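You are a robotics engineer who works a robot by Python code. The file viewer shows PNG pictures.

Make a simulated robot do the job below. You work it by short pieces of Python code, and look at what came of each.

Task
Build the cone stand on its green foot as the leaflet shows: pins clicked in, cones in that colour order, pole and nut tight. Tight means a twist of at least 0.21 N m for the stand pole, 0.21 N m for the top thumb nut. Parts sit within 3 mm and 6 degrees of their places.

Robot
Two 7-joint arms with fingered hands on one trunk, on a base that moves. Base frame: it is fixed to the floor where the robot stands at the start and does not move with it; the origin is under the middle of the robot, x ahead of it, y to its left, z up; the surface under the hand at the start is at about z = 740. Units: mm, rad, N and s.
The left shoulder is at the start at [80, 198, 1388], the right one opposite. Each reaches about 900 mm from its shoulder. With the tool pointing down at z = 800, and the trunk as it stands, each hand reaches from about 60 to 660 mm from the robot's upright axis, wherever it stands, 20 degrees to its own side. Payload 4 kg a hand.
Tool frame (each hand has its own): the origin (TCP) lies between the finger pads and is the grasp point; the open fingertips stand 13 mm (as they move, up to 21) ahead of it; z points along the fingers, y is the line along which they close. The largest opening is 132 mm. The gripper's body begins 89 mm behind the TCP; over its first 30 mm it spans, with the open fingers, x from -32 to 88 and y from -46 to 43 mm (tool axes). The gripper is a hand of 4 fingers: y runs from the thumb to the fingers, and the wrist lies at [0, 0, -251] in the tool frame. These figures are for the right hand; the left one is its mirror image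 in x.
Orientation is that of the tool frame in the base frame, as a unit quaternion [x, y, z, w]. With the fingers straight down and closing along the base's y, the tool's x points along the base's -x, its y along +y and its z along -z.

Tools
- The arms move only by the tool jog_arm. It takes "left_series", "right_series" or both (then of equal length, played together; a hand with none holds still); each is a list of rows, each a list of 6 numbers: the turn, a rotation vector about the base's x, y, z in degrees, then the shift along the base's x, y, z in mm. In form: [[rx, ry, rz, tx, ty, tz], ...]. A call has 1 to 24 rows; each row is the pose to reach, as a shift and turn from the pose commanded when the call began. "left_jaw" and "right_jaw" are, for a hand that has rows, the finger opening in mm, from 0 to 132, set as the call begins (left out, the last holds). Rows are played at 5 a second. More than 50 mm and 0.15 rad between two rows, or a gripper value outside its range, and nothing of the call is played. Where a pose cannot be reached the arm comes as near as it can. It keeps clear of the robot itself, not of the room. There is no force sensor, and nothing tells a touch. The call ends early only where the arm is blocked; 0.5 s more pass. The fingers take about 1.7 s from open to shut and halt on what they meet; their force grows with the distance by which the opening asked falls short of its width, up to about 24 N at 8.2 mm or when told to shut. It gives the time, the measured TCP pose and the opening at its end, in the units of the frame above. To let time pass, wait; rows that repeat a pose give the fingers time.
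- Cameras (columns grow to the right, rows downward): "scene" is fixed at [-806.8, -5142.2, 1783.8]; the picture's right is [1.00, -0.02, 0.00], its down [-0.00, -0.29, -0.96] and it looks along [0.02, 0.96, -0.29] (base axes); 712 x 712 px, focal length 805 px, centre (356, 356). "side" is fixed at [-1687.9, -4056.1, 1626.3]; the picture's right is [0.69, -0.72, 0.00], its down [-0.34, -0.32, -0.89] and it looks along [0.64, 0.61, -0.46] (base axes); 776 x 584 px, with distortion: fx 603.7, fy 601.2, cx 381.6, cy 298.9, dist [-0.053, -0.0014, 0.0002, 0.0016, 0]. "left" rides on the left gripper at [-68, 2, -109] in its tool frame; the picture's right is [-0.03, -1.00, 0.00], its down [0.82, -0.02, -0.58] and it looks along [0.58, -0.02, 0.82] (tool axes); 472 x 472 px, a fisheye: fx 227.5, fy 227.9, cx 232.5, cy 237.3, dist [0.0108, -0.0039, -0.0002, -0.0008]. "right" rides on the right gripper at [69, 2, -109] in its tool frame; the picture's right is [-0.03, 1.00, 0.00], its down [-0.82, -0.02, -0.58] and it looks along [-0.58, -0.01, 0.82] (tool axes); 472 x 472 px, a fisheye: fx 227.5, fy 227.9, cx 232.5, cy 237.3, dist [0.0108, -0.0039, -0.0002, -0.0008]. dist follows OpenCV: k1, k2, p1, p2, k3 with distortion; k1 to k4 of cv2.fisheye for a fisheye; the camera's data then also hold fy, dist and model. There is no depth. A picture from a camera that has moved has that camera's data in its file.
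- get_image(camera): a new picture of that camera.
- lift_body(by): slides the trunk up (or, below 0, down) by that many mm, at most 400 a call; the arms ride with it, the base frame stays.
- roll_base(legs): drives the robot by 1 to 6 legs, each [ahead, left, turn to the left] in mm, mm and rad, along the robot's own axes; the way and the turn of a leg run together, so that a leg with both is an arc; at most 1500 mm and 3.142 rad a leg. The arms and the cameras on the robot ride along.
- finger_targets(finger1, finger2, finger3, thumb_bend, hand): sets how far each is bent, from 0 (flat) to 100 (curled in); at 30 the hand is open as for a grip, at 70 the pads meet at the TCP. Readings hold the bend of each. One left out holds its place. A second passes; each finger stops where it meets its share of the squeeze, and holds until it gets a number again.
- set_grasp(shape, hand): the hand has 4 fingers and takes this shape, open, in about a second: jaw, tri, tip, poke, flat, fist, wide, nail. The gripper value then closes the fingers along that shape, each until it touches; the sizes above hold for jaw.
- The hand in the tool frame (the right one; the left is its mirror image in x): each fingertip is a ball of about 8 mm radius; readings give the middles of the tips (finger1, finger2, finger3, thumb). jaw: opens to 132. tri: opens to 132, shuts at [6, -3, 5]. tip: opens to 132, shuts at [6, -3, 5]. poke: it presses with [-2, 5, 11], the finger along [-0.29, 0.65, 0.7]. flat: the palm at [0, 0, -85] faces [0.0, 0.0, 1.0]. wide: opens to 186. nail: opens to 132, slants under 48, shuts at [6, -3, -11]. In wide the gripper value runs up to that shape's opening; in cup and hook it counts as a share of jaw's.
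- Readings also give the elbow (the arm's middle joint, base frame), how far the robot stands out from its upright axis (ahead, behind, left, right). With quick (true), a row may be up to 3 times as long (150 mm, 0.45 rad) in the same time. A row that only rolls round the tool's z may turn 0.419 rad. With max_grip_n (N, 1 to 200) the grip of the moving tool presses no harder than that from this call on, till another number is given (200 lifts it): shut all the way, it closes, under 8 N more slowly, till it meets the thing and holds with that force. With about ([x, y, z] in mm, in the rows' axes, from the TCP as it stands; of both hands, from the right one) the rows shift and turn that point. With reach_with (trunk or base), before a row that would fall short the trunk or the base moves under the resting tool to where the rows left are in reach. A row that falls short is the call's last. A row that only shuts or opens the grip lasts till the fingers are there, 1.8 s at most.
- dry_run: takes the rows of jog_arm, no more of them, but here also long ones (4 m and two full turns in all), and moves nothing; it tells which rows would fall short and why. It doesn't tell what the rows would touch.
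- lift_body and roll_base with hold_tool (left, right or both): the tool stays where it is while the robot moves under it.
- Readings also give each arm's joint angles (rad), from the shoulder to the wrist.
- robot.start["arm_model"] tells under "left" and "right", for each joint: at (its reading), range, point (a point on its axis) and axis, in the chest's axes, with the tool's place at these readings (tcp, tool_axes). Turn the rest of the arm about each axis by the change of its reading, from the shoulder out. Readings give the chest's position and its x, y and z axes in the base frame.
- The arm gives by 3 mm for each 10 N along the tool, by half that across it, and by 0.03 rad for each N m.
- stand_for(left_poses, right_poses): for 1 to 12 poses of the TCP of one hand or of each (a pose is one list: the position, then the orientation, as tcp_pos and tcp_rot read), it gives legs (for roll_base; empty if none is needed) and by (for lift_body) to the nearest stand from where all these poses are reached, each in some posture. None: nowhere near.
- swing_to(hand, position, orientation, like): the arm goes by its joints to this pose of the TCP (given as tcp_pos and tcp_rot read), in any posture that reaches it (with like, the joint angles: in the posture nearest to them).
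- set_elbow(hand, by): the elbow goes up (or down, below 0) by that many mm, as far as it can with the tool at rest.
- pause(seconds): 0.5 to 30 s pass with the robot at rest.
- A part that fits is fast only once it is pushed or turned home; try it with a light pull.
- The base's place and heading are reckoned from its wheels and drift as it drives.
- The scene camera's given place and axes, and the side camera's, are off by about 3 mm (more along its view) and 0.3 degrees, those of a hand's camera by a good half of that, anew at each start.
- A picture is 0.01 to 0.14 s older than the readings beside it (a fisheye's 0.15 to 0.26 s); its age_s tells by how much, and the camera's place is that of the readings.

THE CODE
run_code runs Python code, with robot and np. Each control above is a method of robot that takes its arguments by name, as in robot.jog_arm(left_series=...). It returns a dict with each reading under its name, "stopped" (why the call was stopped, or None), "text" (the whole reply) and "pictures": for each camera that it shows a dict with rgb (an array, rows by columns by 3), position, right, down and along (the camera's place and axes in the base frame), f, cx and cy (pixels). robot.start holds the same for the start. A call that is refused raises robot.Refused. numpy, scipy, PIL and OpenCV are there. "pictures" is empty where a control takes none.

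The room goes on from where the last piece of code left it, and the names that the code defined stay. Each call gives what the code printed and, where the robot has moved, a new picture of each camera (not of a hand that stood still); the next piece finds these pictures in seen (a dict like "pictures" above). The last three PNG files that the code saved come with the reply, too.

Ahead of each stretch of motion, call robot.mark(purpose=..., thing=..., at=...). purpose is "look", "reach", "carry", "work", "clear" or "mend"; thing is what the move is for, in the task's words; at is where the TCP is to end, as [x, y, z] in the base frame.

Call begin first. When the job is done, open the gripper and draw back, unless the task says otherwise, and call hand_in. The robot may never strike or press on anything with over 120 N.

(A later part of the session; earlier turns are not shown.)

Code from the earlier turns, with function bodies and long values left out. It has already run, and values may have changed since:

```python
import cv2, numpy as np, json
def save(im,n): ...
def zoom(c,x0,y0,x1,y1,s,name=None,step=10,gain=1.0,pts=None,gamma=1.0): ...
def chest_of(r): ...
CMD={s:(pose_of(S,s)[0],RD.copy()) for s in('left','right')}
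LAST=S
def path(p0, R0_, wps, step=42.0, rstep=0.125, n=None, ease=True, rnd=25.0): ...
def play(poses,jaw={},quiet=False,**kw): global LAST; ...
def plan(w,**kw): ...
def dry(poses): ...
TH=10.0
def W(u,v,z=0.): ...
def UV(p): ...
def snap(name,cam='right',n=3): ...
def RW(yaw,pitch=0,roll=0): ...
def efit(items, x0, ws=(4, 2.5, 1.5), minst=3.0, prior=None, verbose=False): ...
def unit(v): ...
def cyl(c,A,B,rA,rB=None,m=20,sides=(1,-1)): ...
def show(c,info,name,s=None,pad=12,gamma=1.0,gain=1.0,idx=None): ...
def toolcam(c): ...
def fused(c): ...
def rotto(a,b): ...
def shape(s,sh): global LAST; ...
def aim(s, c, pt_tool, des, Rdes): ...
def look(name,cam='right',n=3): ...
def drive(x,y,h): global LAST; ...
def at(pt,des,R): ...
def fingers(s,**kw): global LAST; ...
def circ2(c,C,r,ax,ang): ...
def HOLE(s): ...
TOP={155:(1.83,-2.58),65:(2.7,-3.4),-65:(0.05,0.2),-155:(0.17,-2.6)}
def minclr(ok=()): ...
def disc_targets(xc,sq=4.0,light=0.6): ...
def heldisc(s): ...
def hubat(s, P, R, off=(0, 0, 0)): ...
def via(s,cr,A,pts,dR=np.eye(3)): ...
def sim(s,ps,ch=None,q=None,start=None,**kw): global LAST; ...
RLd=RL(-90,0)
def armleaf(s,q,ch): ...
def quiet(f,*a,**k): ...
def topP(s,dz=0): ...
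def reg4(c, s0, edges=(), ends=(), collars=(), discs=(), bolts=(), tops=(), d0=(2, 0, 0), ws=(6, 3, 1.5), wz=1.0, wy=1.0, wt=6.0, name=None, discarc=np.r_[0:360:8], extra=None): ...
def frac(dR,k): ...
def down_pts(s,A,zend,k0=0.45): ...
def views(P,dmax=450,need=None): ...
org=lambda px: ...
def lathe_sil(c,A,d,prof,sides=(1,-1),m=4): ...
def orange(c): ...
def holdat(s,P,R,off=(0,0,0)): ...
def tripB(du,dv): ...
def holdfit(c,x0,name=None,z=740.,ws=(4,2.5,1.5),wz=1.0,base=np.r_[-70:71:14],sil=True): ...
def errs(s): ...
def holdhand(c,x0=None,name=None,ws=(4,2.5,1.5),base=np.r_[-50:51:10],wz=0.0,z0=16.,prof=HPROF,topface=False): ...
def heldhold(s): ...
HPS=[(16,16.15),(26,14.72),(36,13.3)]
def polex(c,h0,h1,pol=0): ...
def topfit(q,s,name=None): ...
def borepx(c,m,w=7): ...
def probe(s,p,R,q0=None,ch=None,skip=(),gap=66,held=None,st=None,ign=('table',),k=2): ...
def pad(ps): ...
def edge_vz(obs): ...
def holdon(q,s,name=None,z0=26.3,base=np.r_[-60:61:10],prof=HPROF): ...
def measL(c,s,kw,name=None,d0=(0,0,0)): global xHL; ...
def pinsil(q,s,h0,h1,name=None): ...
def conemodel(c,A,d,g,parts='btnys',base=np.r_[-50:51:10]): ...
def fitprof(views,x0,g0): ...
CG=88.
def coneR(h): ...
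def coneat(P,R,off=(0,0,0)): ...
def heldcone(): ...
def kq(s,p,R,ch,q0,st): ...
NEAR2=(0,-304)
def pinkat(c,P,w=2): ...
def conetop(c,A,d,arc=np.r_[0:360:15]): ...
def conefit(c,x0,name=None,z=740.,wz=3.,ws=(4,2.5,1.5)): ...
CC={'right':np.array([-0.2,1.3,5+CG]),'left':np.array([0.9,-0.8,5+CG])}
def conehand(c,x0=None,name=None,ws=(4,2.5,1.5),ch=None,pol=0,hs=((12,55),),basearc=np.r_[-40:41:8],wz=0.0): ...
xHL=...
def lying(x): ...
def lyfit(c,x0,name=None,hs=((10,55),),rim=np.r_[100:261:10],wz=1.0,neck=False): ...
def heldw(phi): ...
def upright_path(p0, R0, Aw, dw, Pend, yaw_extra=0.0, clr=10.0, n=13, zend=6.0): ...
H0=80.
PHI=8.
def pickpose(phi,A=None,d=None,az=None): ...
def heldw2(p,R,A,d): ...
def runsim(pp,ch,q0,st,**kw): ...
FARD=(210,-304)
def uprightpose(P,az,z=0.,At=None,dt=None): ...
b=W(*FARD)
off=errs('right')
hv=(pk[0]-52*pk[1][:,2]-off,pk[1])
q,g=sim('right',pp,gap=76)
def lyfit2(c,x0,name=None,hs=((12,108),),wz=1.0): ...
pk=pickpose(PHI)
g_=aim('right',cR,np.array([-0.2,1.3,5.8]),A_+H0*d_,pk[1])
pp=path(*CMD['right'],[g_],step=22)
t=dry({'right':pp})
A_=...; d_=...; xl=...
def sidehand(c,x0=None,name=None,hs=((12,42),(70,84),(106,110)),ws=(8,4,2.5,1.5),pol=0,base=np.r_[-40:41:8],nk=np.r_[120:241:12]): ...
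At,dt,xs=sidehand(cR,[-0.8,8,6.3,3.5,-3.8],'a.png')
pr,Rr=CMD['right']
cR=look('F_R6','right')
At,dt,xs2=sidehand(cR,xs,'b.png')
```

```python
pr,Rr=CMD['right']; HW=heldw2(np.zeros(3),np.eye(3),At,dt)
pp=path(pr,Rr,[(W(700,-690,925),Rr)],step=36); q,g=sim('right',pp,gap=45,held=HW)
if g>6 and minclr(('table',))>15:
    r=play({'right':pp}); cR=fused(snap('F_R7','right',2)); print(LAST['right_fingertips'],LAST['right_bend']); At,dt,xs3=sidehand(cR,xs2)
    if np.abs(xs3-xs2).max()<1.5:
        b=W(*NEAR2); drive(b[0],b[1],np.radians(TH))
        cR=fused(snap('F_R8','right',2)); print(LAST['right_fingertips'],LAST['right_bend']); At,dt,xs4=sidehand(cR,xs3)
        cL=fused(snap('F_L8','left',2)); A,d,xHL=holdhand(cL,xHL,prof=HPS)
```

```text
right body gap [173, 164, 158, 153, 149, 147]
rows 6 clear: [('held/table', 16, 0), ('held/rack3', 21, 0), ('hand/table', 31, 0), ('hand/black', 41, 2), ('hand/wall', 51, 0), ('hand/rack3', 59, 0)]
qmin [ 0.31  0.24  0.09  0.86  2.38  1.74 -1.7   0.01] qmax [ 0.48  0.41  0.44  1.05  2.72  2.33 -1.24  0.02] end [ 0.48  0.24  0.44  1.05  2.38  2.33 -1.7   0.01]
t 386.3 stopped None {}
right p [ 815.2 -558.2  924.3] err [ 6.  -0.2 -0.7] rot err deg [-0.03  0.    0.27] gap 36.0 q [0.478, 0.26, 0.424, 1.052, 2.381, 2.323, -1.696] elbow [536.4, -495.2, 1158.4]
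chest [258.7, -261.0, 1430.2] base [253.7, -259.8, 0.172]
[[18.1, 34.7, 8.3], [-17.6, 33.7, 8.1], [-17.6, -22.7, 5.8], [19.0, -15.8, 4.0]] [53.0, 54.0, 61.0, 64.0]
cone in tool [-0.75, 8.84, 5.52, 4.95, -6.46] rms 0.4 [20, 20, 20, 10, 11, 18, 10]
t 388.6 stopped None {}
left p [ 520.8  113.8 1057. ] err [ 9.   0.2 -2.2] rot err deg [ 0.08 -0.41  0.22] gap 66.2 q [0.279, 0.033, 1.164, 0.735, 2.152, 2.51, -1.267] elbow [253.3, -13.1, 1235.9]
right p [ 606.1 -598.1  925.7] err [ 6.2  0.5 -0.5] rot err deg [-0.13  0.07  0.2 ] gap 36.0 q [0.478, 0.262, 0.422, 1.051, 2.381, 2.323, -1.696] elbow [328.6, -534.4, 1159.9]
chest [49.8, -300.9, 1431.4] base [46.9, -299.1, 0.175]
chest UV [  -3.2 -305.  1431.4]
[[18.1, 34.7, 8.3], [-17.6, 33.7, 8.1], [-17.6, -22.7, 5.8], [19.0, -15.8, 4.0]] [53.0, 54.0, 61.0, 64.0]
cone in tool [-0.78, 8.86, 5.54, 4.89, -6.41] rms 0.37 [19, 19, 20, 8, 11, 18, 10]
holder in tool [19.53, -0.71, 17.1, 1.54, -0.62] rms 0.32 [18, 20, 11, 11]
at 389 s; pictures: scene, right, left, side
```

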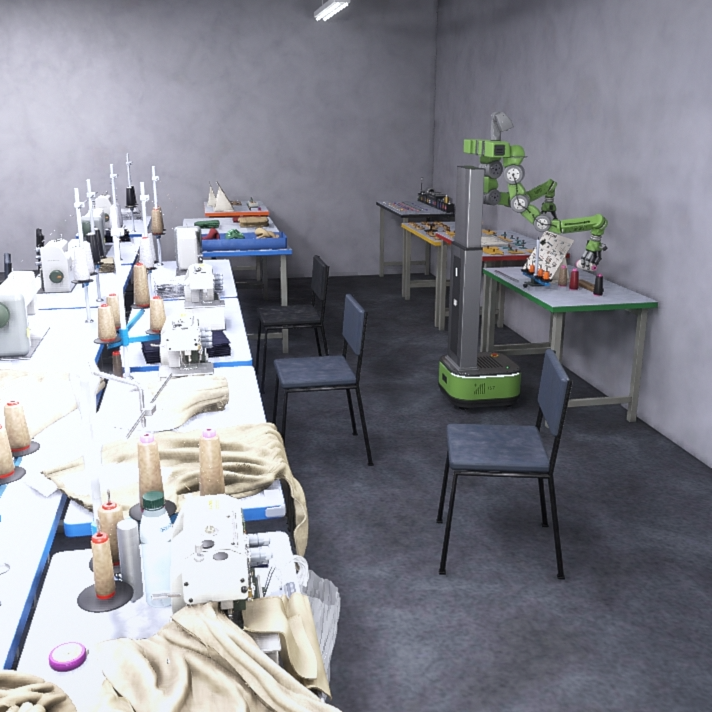

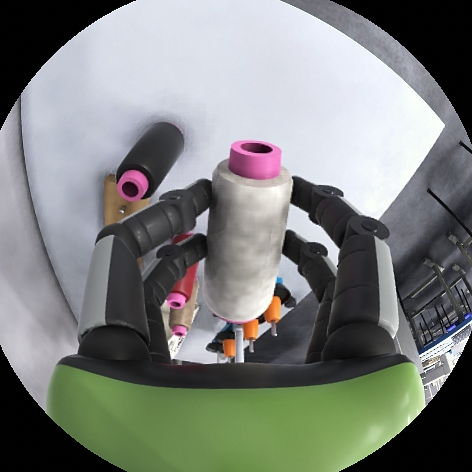

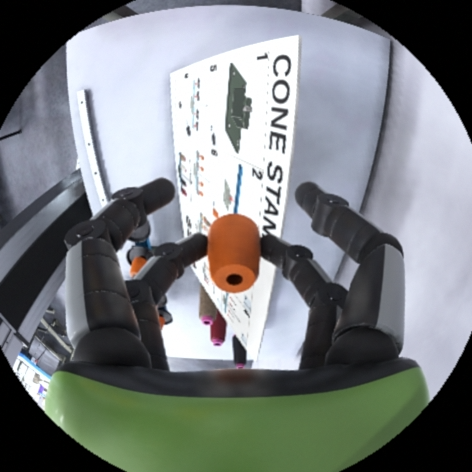

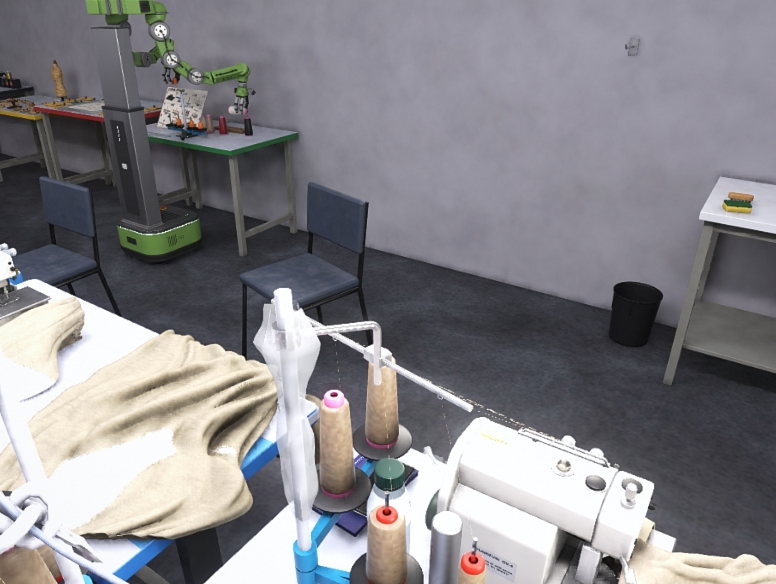

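```python
oR=errs('right'); oL=errs('left'); print(UV(oR),UV(oL))
PW=(468,-772); AZ=-53
pe=uprightpose(PW,AZ,10); pe=(pe[0]-oR*[1,1,0],pe[1]); Rm=frac(pe[1]@CMD['right'][1].T,0.45)@CMD['right'][1]
gl=at(xHL[:3],topP(155,14),RLd); gl=(gl[0]+W(-7,2,1),RLd)
ps=plan({'right':[(W(PW[0],PW[1]+10,915),Rm),(pe[0]+[0,0,35],pe[1]),pe],'left':[(W(440,-45,1000),RLd),(gl[0]+W(15,5,24),RLd),gl]},step=41,rstep=0.12)
q=runsim(ps['right'],chest_of(LAST),LAST['right_joint angles'],CMD['right'],gap=60,held=HW); ok=minclr(('table',))>20
q,g=sim('left',ps['left'],gap=50,held=heldhold('left')); ok&=g>6 and minclr(('held/p155',))>12
t=dry(ps); print(t[:300],ok)
if ok and t.startswith('every row'):
    robot.mark(purpose='mend',thing='white cone, to stand it upright; fourth holder to its pin',at=pe[0].tolist())
    r=play(ps)
    cR=look('F_R9','right'); cL=fused(snap('h3_L1','left',3)); print(LAST['right_fingertips'],LAST['right_bend'])
    At,dt,xs5=sidehand(cR,xs4,'a.png'); print('base',np.round(UV(cR['tp']+cR['tR']@At),1),'tilt',np.round(np.degrees(UV(cR['tR']@dt))[:2],2))
```

```text
[ 6.23691993 -0.54991156 -0.5       ] [ 8.86282332 -1.31213044 -2.2       ]
  rows 16 end [ 0.23  0.16 -0.2   0.84  0.67  1.05  0.57] e 0.1 gap 71.0 dq 0.35 [('held/table', 9), ('hand/disc-155', 31), ('hand/h-155', 34), ('arm/disc-155', 43), ('hand/p-155', 46), ('arm/h-155', 46)]
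left body gap [101, 87, 74, 62, 50, 39, 30, 21, 13, 5, 0, 5, 11, 15, 19, 20]
rows 16 clear: [('held/p155', 11, 15), ('hand/p155', 26, 15), ('hand/leaf', 45, 0), ('held/leaf', 59, 0), ('held/p65', 74, 15), ('held/h65', 75, 15)]
qmin [-0.07 -0.76  0.93  0.76  2.14  2.14 -1.28  0.  ] qmax [ 0.28 -0.03  1.24  1.55  2.4   2.52 -0.67  0.01] end [-0.07 -0.76  0.93  1.55  2.4   2.14 -0.67  0.  ]
every row is in reach
left fingertips at the last pose, as now bent (base frame): [[314.0, -55.0, 904.0], [339.0, -87.0, 904.0], [382.0, -79.0, 903.0], [394.0, -41.0, 904.0]]
right fingertips at the last pose, as now bent (base frame): [[583.0, -699.0, 849.0], [579.0, -698.0, 814.0], [616.0, -655.0, False
at 389 s; pictures: scene, side
```

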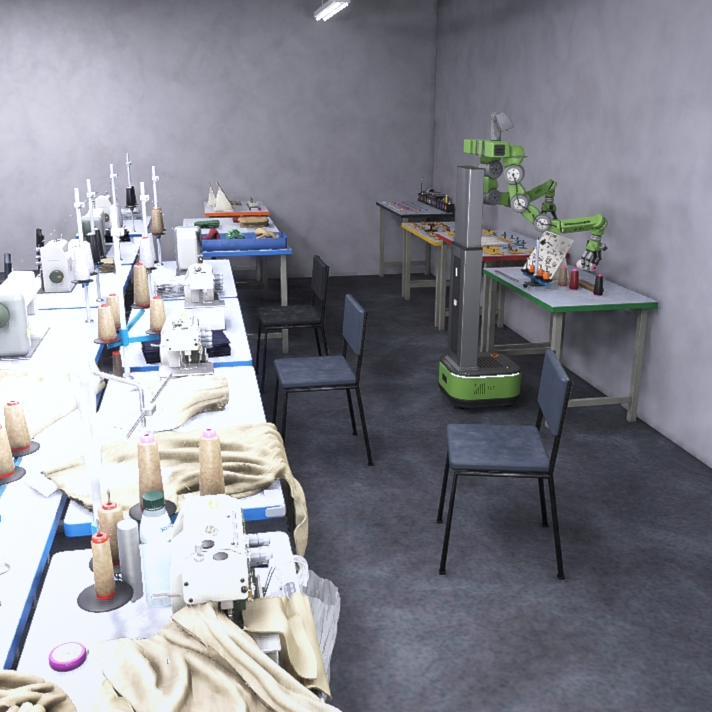

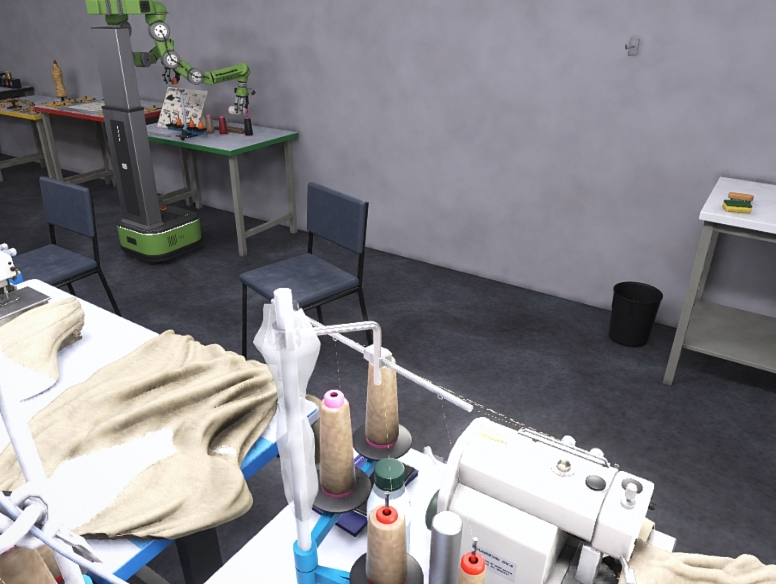

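```python
ps=plan({'right':[(W(PW[0],PW[1]+10,915),Rm),(pe[0]+[0,0,35],pe[1]),pe],'left':[(W(460,-70,1005),RLd),(W(425,-150,945),RLd),(gl[0]+W(25,-10,20),RLd),gl]},step=41,rstep=0.12)
q=runsim(ps['right'],chest_of(LAST),LAST['right_joint angles'],CMD['right'],gap=60,held=HW); ok=minclr(('table',))>20
q,g=sim('left',ps['left'],gap=50,held=heldhold('left')); ok&=g>6 and minclr(('held/p155',))>12
t=dry(ps); print(t[:30],ok)
if ok and t.startswith('every row'):
    robot.mark(purpose='mend',thing='white cone, to stand it upright; fourth holder to its pin',at=pe[0].tolist())
    r=play(ps)
    cR=look('F_R9','right'); cL=fused(snap('h3_L1','left',3)); print(LAST['right_fingertips'],LAST['right_bend'])
    At,dt,xs5=sidehand(cR,xs4,'a.png'); print('base',np.round(UV(cR['tp']+cR['tR']@At),1),'tilt',np.round(np.degrees(UV(cR['tR']@dt))[:2],2))
```

```text
rows 16 end [ 0.23  0.16 -0.2   0.84  0.67  1.05  0.57] e 0.1 gap 71.0 dq 0.35 [('held/table', 9), ('hand/disc-155', 31), ('hand/h-155', 34), ('arm/disc-155', 43), ('hand/p-155', 46), ('arm/h-155', 46)]
left body gap [101, 87, 74, 62, 52, 42, 35, 30, 27, 28, 27, 26, 26, 23, 21, 20]
rows 16 clear: [('held/p155', 11, 15), ('hand/p155', 26, 15), ('hand/leaf', 44, 0), ('held/leaf', 58, 0), ('held/p65', 72, 14), ('held/h65', 75, 15)]
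qmin [-0.11 -0.76  0.93  0.77  2.14  2.15 -1.27  0.  ] qmax [ 0.27 -0.03  1.22  1.56  2.4   2.52 -0.68  0.01] end [-0.07 -0.76  0.93  1.56  2.4   2.15 -0.68  0.  ]
every row is in reach
left fin True
t 392.9 stopped None {}
right p [ 597.4 -667.3  830.7] err [6.6 2.  0.1] rot err deg [ 0.1   0.12 -0.26] gap 35.3 q [0.227, 0.18, -0.216, 0.845, 0.689, 1.047, 0.562] elbow [217.9, -483.6, 1095.4]
left p [356.8 -65.2 908.9] err [10.5  0.7 -2.9] rot err deg [ 0.09 -0.07  0.14] gap 66.2 q [-0.07, -0.721, 0.913, 1.545, 2.391, 2.157, -0.675] elbow [53.9, -97.2, 1147.1]
chest [51.7, -300.1, 1430.4] base [47.1, -299.0, 0.175]
[[18.1, 34.7, 8.3], [-17.6, 33.7, 8.1], [-18.4, -22.1, 5.7], [19.0, -15.8, 4.0]] [53.0, 54.0, 61.0, 64.0]
cone in tool [-0.96, 9.35, 5.88, 5.3, -6.61] rms 0.32 [17, 20, 20, 10, 11, 18, 10]
base [ 469.  -771.5  749.6] tilt [-0.23  0.24]
at 393 s; pictures: scene, right, left, side, a.png
```

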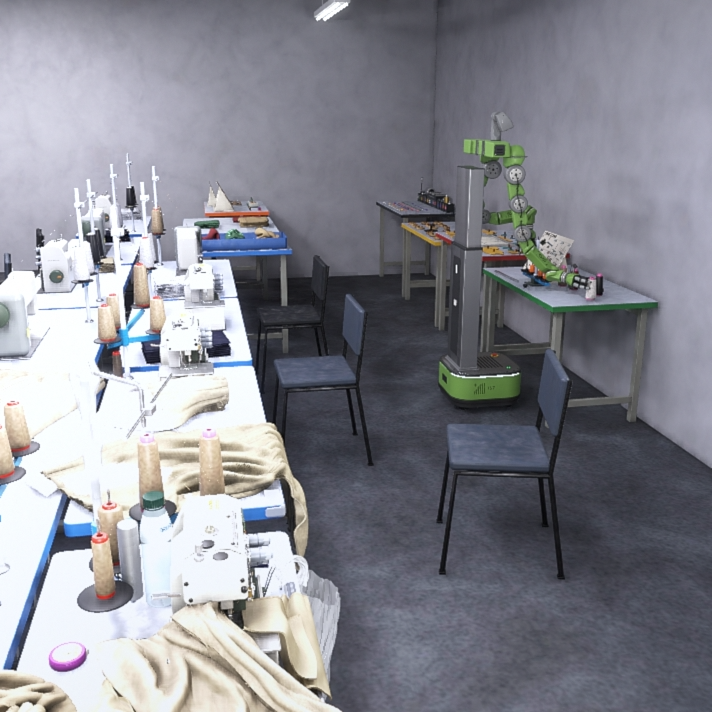

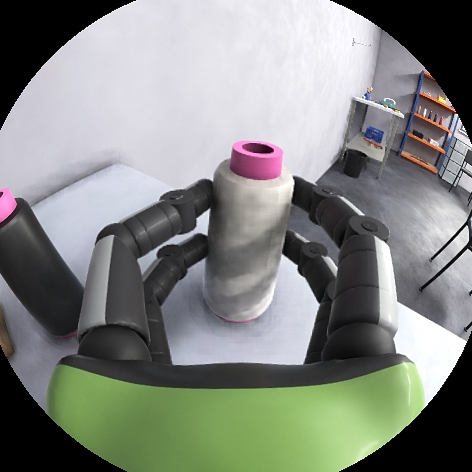

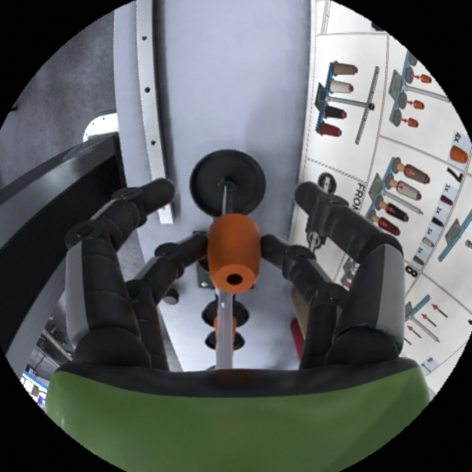

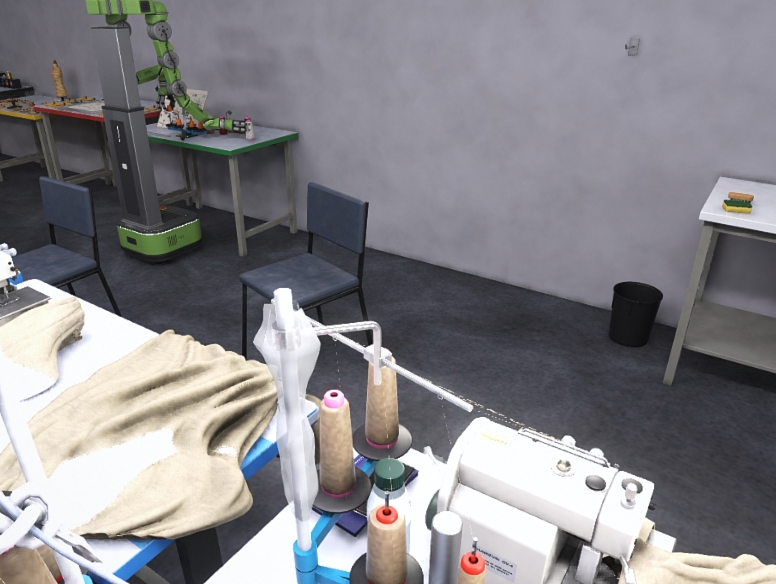

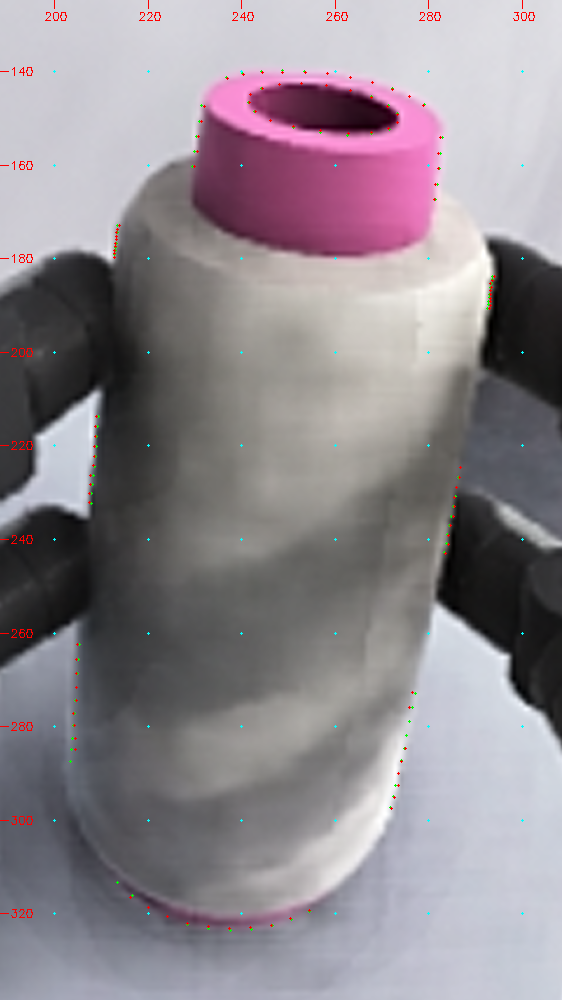

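```python
RL155b=dict(discs=(155,),discarc=np.r_[-140:141:7],bolts=((-1,1),))
qL=reg4(cL,155,d0=(-1,-1,0),name='a.png',wy=3,**RL155b); AL,dL,xHL=holdhand(qL,xHL,prof=HPS)
print('offset to top',np.round(UV(AL-topP(155)),2),'tilt',np.round(np.degrees(UV(dL)[:2]),2),TOP[155])
pinsil(qL,155,35,68,'b.png')
```

```text
reg left [0.61, -1.69, -1.45, 0.15, -0.02, -0.0] rms 0.25 [41, 0]
holder in tool [18.49, -0.74, 15.71, 0.83, -0.62] rms 0.29 [18, 20, 11, 11]
offset to top [ 3.66  2.59 14.96] tilt [ 0.27 -0.72] (np.float64(1.12), np.float64(0.59))
pin top u [0.67] [16] 0.4
at 393 s; pictures: a.png, b.png
```

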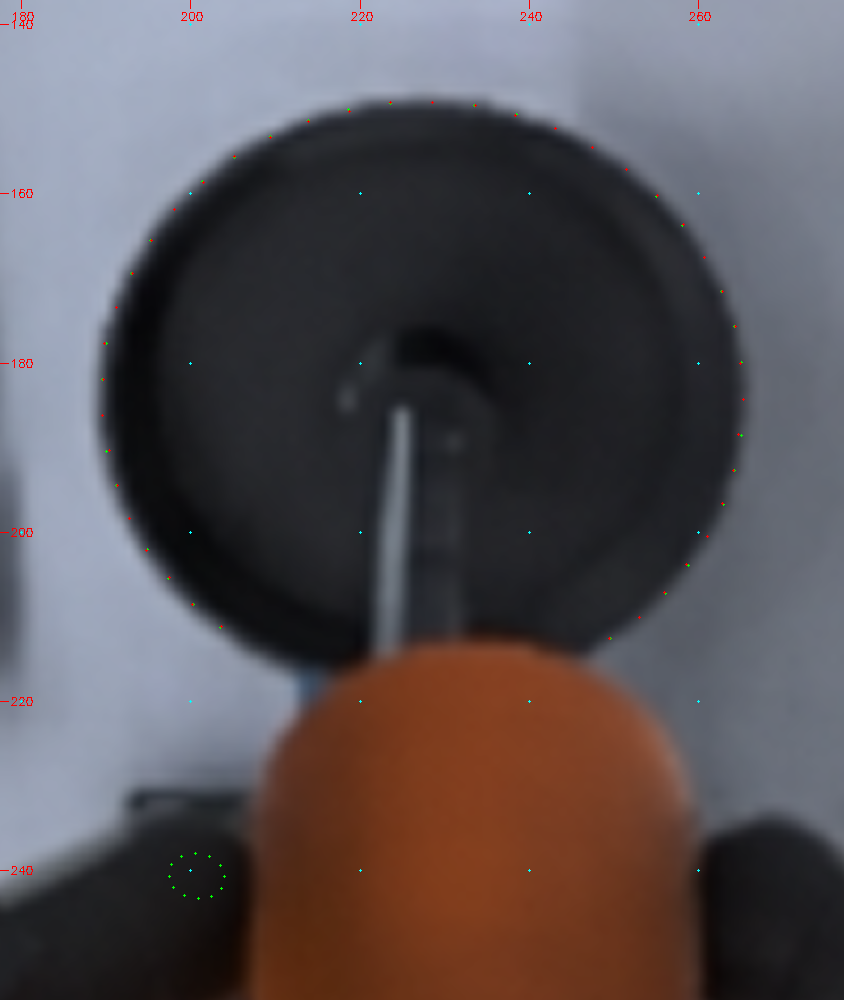

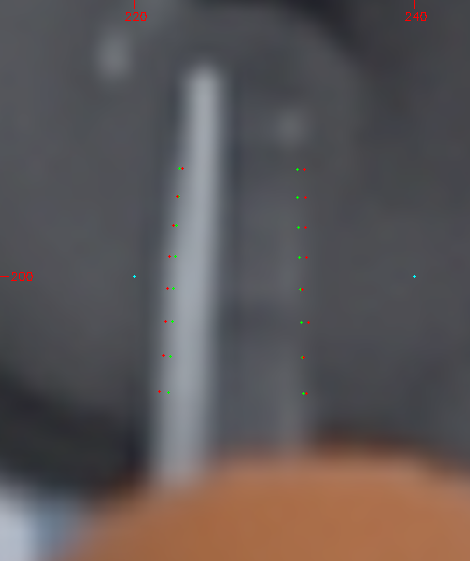

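```python
AL,dL,xHL=holdhand(qL,xHL,prof=HPS,wz=4.,z0=16.5); print(np.round(UV(AL-topP(155)),2)); TOP[155]=(0.9,0.59)
psl=via('left',qL,AL,[topP(155,z) for z in(10,6,2.5,-2,-6)],frac(rotto(dL,[0,0,1]),0.6))
pr,Rr=CMD['right']; psr=[(pr+[0,0,-z],Rr) for z in(3,6,8,10,11.5)]
r=play({'left':psl,'right':psr}); z_before=xHL[2]
cL=look('h3_L2','left'); cR=fused(snap('F_R10','right',3))
qL=reg4(cL,155,d0=(0.6,-1.7,0),wy=3,discs=(155,),discarc=np.r_[-125:126:7]); AL,dL,xHL=holdhand(qL,xHL,prof=HPS,name='b.png')
print('offset to top',np.round(UV(AL-topP(155)),2),'tilt',np.round(np.degrees(UV(dL)[:2]),2))
At,dt,xs6=sidehand(cR,xs5,'a.png'); print('base',np.round(UV(cR['tp']+cR['tR']@At),1),'tilt',np.round(np.degrees(UV(cR['tR']@dt))[:2],2))
```

```text
holder in tool [18.83, -0.79, 16.42, 1.45, -0.62] rms 0.33 [18, 20, 11, 11]
[ 3.72  2.24 14.25]
t 394.7 stopped None {}
left p [354.4 -67.2 888.1] err [11.7  1.3 -3.2] rot err deg [ 0.1  -0.49  0.14] gap 66.2 q [-0.07, -0.705, 0.841, 1.546, 2.459, 2.056, -0.616] elbow [45.2, -97.4, 1141.3]
right p [ 599.  -669.1  820.5] err [8.2 0.2 1.4] rot err deg [-0.5  -0.07 -0.25] gap 35.3 q [0.227, 0.276, -0.243, 0.672, 0.597, 1.131, 0.635] elbow [245.3, -488.5, 1105.1]
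chest [50.0, -299.8, 1430.1] base [47.1, -299.1, 0.175]
reg left [1.67, -1.28, -0.33, 0.15, -0.01, -0.0] rms 0.15 [36]
holder in tool [18.05, -0.72, 14.87, 0.58, -0.81] rms 0.3 [18, 20, 11, 7]
offset to top [-0.98  1.49 -5.72] tilt [0.19 0.12]
cone in tool [-0.52, 9.57, 5.76, 5.2, -6.25] rms 0.4 [17, 20, 20, 10, 11, 18, 10]
base [ 469.4 -772.7  740.3] tilt [-0.08  0.23]
at 395 s; pictures: scene, right, left, side, b.png, a.png
```

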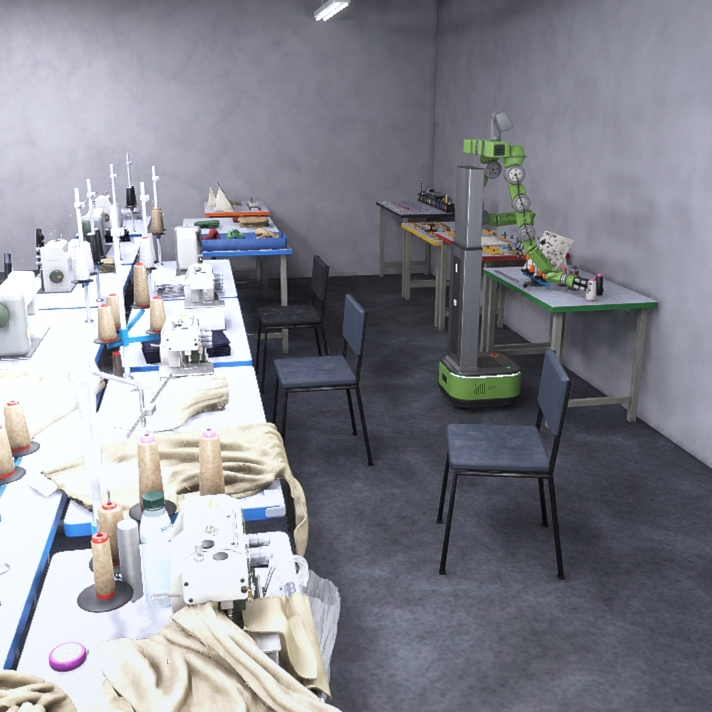

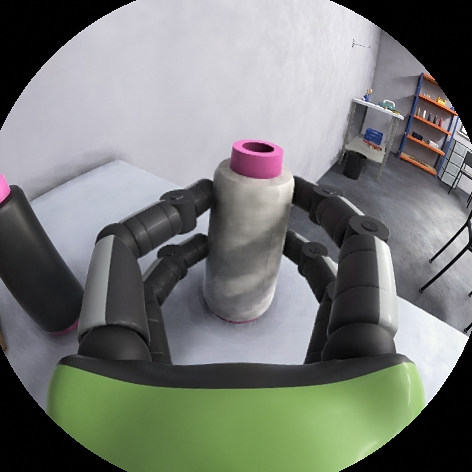

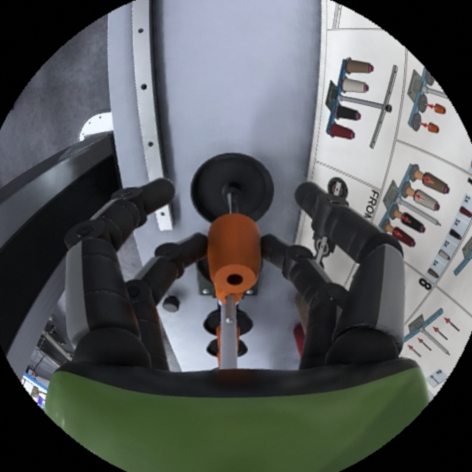

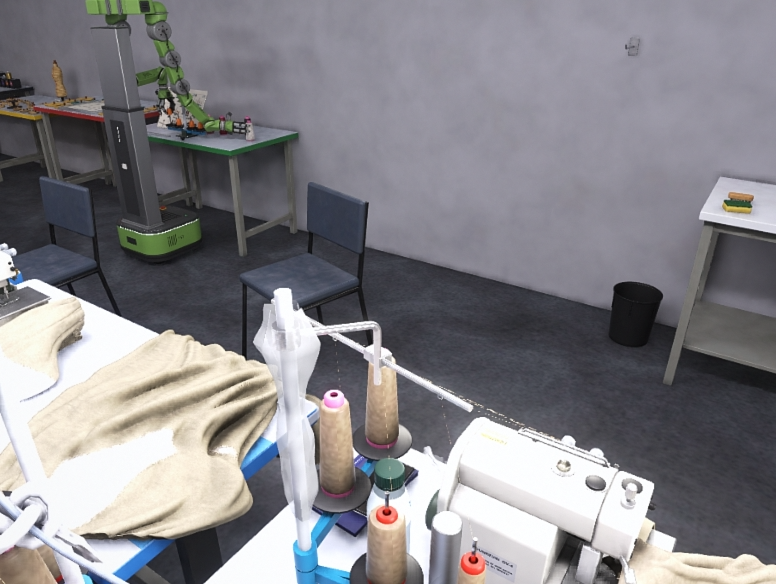

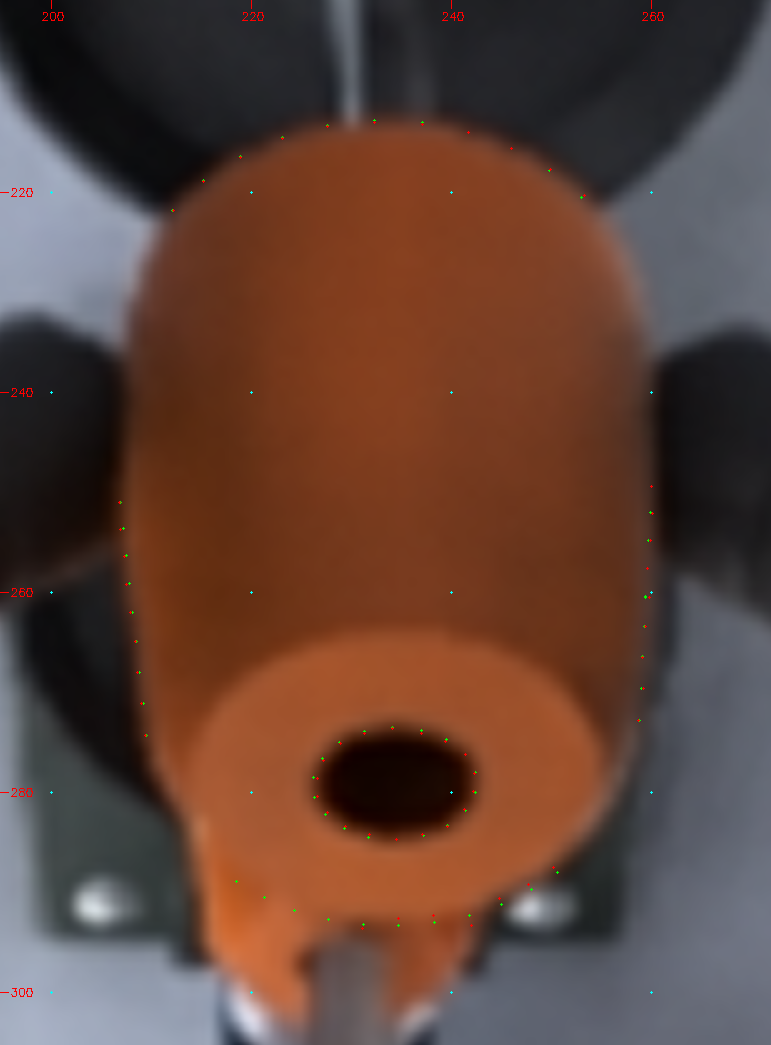

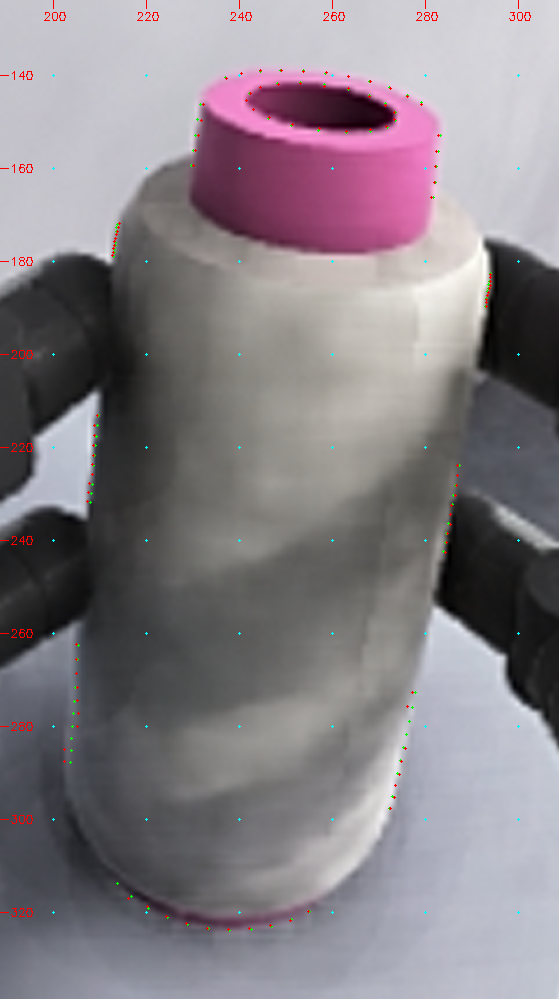

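```python
shape('right','jaw')
cR=fused(snap('F_R11','right',3)); At,dt,xs7=sidehand(cR,xs6,hs=((12,108),)); Aw=cR['tp']+cR['tR']@At
print('base',np.round(UV(Aw),1),'tilt',np.round(np.degrees(UV(cR['tR']@dt))[:2],2))
cL=fused(snap('h3_L3','left',2)); qL=reg4(cL,155,d0=(1.6,-1.3,0),wy=3,discs=(155,),discarc=np.r_[-125:126:7]); AL=qL['tp']+qL['tR']@np.array([18.8,-0.75,16.4])
Gw=np.array([Aw[0],Aw[1],740+CG]); oR=CMD['right'][0]-cR['tp']; oR[2]=-0.5
Rt=RW(65); Rs=[R for p,R in path(*CMD['right'],[(CMD['right'][0],Rt)],rstep=0.13)]
g0=cR['tR'].T@(Gw-cR['tp']); g1=np.array([-0.2,1.3,5.]); print(g0)
psr=[]
for i,R in enumerate(Rs):
    k=min(1,(i+1)/3); psr.append((Gw-R@(g0*(1-k)+g1*k)+oR,R))
psl=via('left',qL,AL,down_pts(155,AL,25.0,k0=0.3))
q=runsim(psr,chest_of(LAST),LAST['right_joint angles'],CMD['right'],gap=72); ok=minclr()>15
q,g=sim('left',psl,gap=50,skip=('p155',)); ok&=g>6
ps=pad({'left':psl,'right':psr}); t=dry(ps); print(t[:30],ok)
if ok and t.startswith('every row') and np.hypot(*np.degrees(UV(cR['tR']@dt))[:2])<2:
    robot.mark(purpose='mend',thing='white cone, to take it again from above; holder down its pin',at=psr[-1][0].tolist())
    r=play(ps,jaw={'right':72})
    cR=look('F_R12','right'); cL=fused(snap('h3_L4','left',3))
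    xc=conefit(cR,UV(Aw),'a.png',ws=(10,5,2.5,1.5)); print('cone in tool',np.round(cR['tR'].T@(W(*xc)-cR['tp']),2))
```

```text
jaw 122.8 [[17.6, 73.3, 5.8], [-17.2, 73.0, 5.5], [-18.0, -71.6, 6.4], [18.3, -73.1, 5.7]] [30.0, 31.0, 31.0, 33.0]
cone in tool [2.45, 6.84, 6.31, 5.33, -6.34] rms 0.37 [20, 9, 11, 18, 10]
base [ 472.8 -771.1  740.3] tilt [-0.02  0.03]
reg left [1.29, -1.36, -0.29, 0.15, -0.01, -0.01] rms 0.16 [36]
[10.0847853   7.56033365  5.52009114]
  rows 15 end [ 0.6   0.37  0.15  0.98  2.58  1.8  -0.73] e 0.1 gap 103.0 dq 0.3 [('hand/disc-155', 26), ('hand/h-155', 31), ('hand/p-155', 41), ('arm/disc-155', 43), ('arm/h-155', 43), ('hand/table', 44)]
left body gap [20, 20, 20, 20, 21, 21]
rows 6 clear: [('hand/disc155', 11, 5), ('hand/disc65', 51, 5), ('hand/h65', 69, 3), ('hand/table', 75, 5), ('hand/p65', 79, 5), ('hand/leaf', 91, 5)]
qmin [-0.07 -0.73  0.7   1.47  2.47  1.84 -0.61  0.  ] qmax [-0.07 -0.64  0.83  1.56  2.57  2.05 -0.51  0.01] end [-0.07 -0.64  0.7   1.47  2.57  1.84 -0.51  0.  ]
every row is in reach
left fin True
t 400.2 stopped None {}
left p [354.2 -69.  827.1] err [12.1  0.7 -0.9] rot err deg [ 0.28 -0.64  0.23] gap 66.2 q [-0.07, -0.609, 0.682, 1.452, 2.578, 1.826, -0.499] elbow [46.2, -99.3, 1129.6]
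right p [ 598.9 -677.8  831.2] err [ 6.6  1.4 -1.3] rot err deg [-0.19  0.43 -0.11] gap 71.6 q [0.59, 0.401, 0.108, 0.972, 2.58, 1.787, -0.714] elbow [325.1, -554.3, 1144.6]
chest [50.7, -300.8, 1430.2] base [47.1, -299.1, 0.175]
cone [ 472.88 -770.72  740.04] 0.16 [18, 14]
cone in tool [-1.62 -0.03 91.46]
at 401 s; pictures: scene, right, left, side, a.png
```

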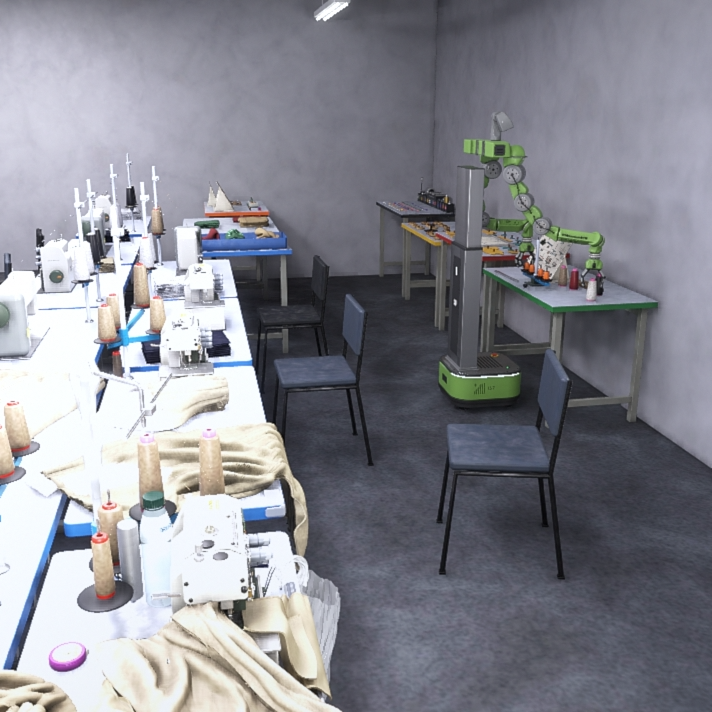

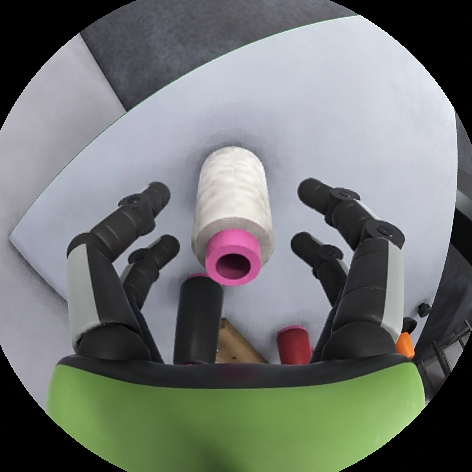

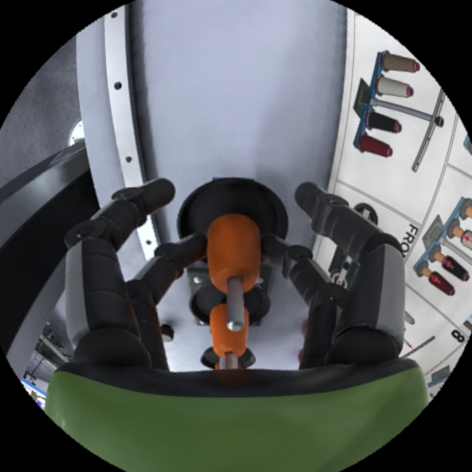

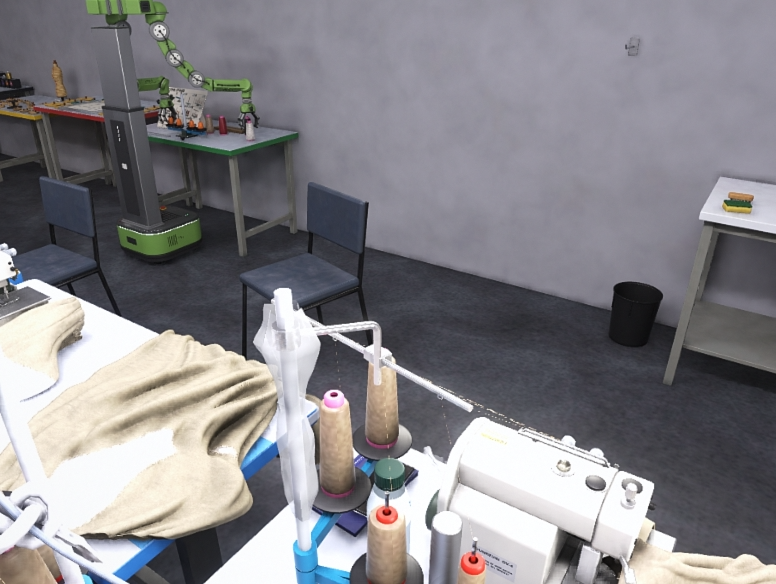

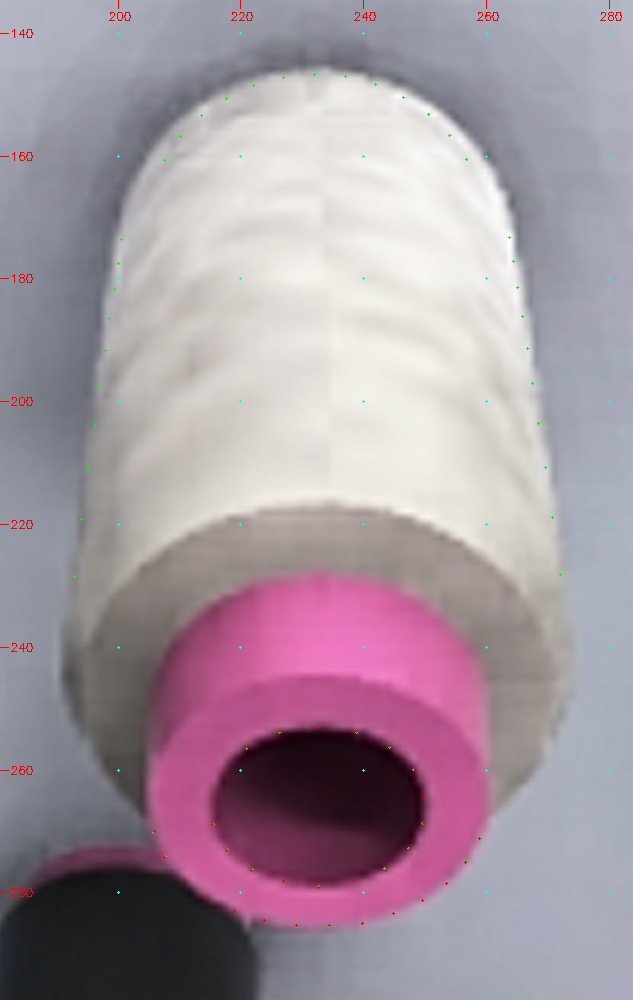

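```python
CC['right']=np.array([0.3,1.3,91.5])
gr=aim('right',cR,CC['right'],W(*xc),RW(65)); print(UV(gr[0]-CMD['right'][0]))
robot.mark(purpose='reach',thing='white cone; left hand lets go of the fourth holder',at=gr[0].tolist())
r=play({'right':[gr]*5,'left':[CMD['left']]*5},jaw={'right':10,'left':72})
print(r['right_fingertips'],r['right_bend'],r['left_fingertips'],r['left_bend'])
cR=fused(snap('W_R1','right',3)); A,d,xC=conehand(cR,name='a.png',hs=((12,35),))
cL=fused(snap('h3_L5','left',3))
```

```text
[1.59186408 0.82598795 0.03209221]
t 402.3 stopped None {}
right p [ 602.9 -675.4  831.1] err [ 9.2  2.7 -1.4] rot err deg [0.04 0.02 0.03] gap 25.5 q [0.593, 0.401, 0.106, 0.972, 2.594, 1.782, -0.716] elbow [323.5, -555.4, 1147.2]
left p [353.6 -69.3 825.1] err [11.5  0.4 -2.9] rot err deg [ 0.26 -0.48  0.07] gap 72.8 q [-0.073, -0.607, 0.681, 1.45, 2.578, 1.824, -0.496] elbow [43.0, -99.1, 1130.3]
chest [52.2, -300.5, 1430.8] base [47.1, -299.1, 0.175]
[[17.9, 20.8, 4.7], [-17.8, 18.1, 4.2], [-17.2, -17.1, 4.6], [20.2, -19.9, 4.8]] [62.0, 65.0, 64.0, 62.0] [[-17.6, 43.6, 6.4], [18.2, 44.6, 6.2], [17.6, -43.8, 5.2], [-17.3, -44.6, 4.7]] [48.0, 48.0, 48.0, 48.0]
cone in tool [0.74, 1.74, 89.23, 0.76, -0.77] rms 0.39 [18, 14, 18, 11]
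at 402 s; pictures: scene, right, left, side, a.png
```

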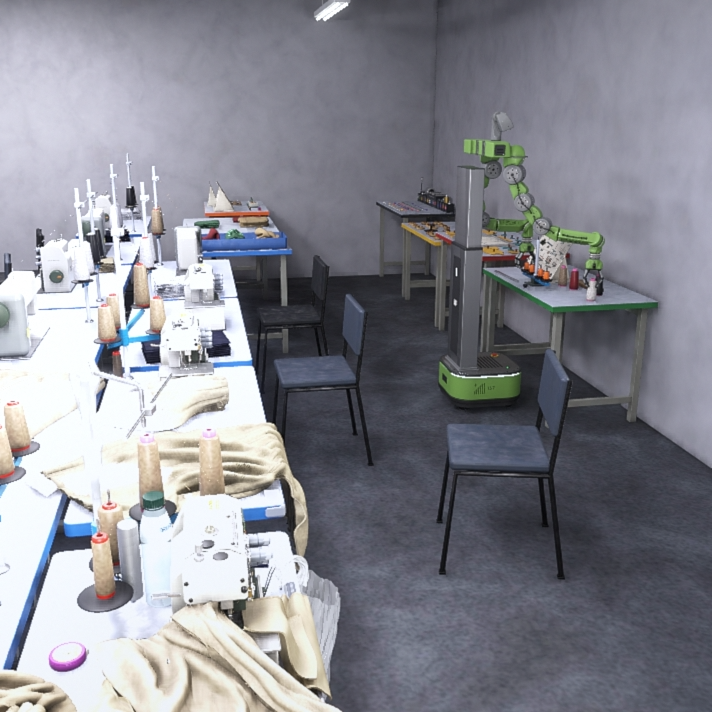

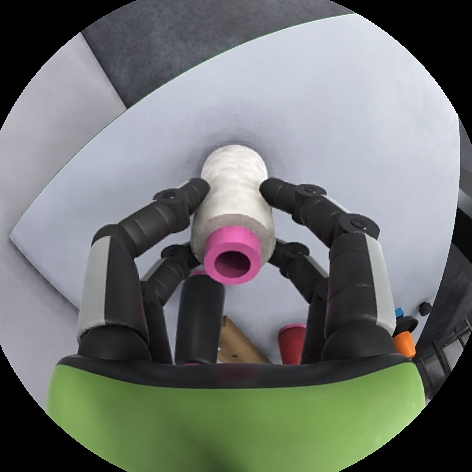

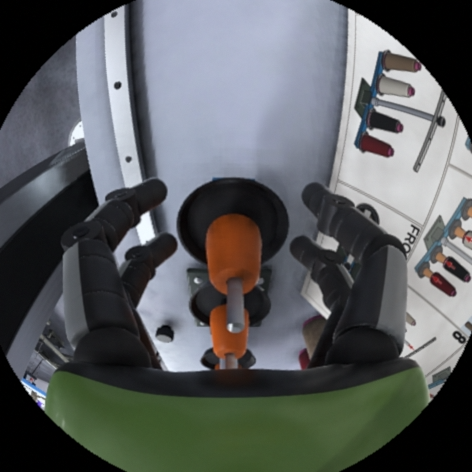

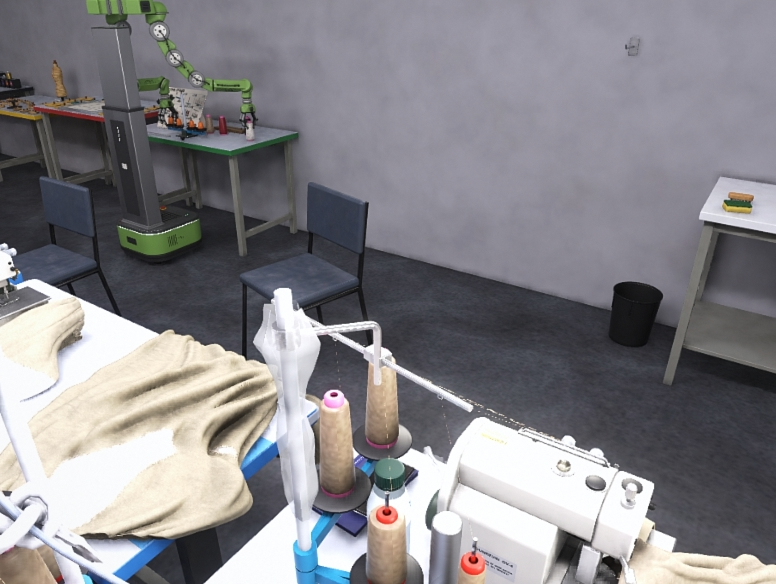

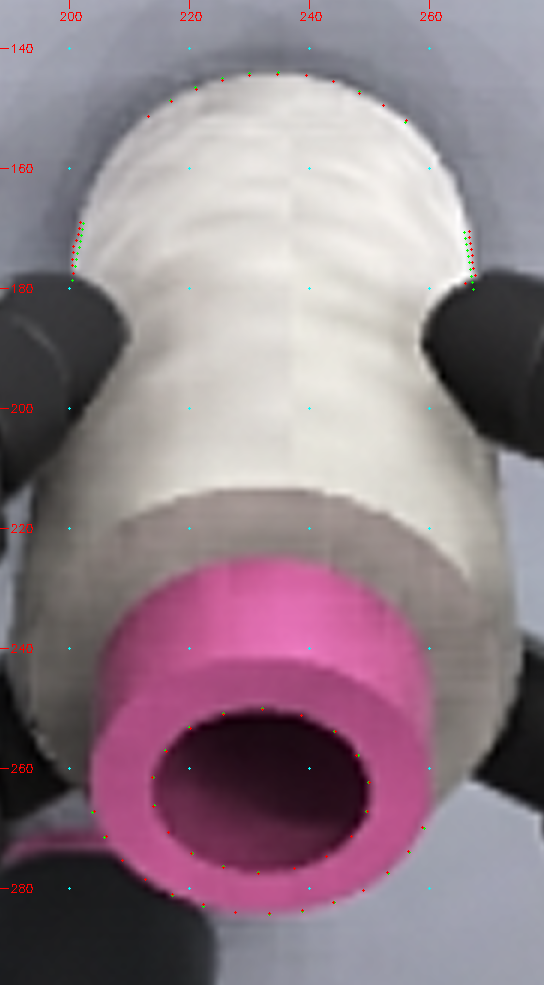

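```python
pr,Rr=CMD['right']
robot.mark(purpose='carry',thing='white cone to the inner left pin',at=(HOLE(65)+[0,0,105]).tolist())
r=play({'right':[(pr+[0,0,3],Rr),(pr+[0,0,8],Rr)]})
cR=look('W_R2','right'); print(LAST['right_fingertips'],LAST['right_bend'],LAST['right_finger_gap']); A,d,xC2=conehand(cR,xC,name='a.png',hs=((12,35),)); print(np.round(UV(A),1))
```

```text
t 403.3 stopped None {}
right p [ 602.8 -676.7  838.8] err [ 9.1  1.4 -1.7] rot err deg [0.04 0.02 0.12] gap 25.2 q [0.592, 0.387, 0.126, 0.995, 2.578, 1.819, -0.733] elbow [322.5, -554.8, 1147.6]
chest [52.0, -300.5, 1430.8] base [47.1, -299.0, 0.175]
[[17.9, 20.8, 4.7], [-18.4, 17.0, 4.3], [-17.2, -17.1, 4.6], [20.4, -18.3, 4.8]] [62.0, 65.0, 65.0, 62.0] 25.8
cone in tool [1.52, 2.16, 88.87, 0.16, -0.87] rms 0.37 [18, 14, 17, 11]
[ 472.6 -771.2  750. ]
at 404 s; pictures: scene, right, side, a.png
```

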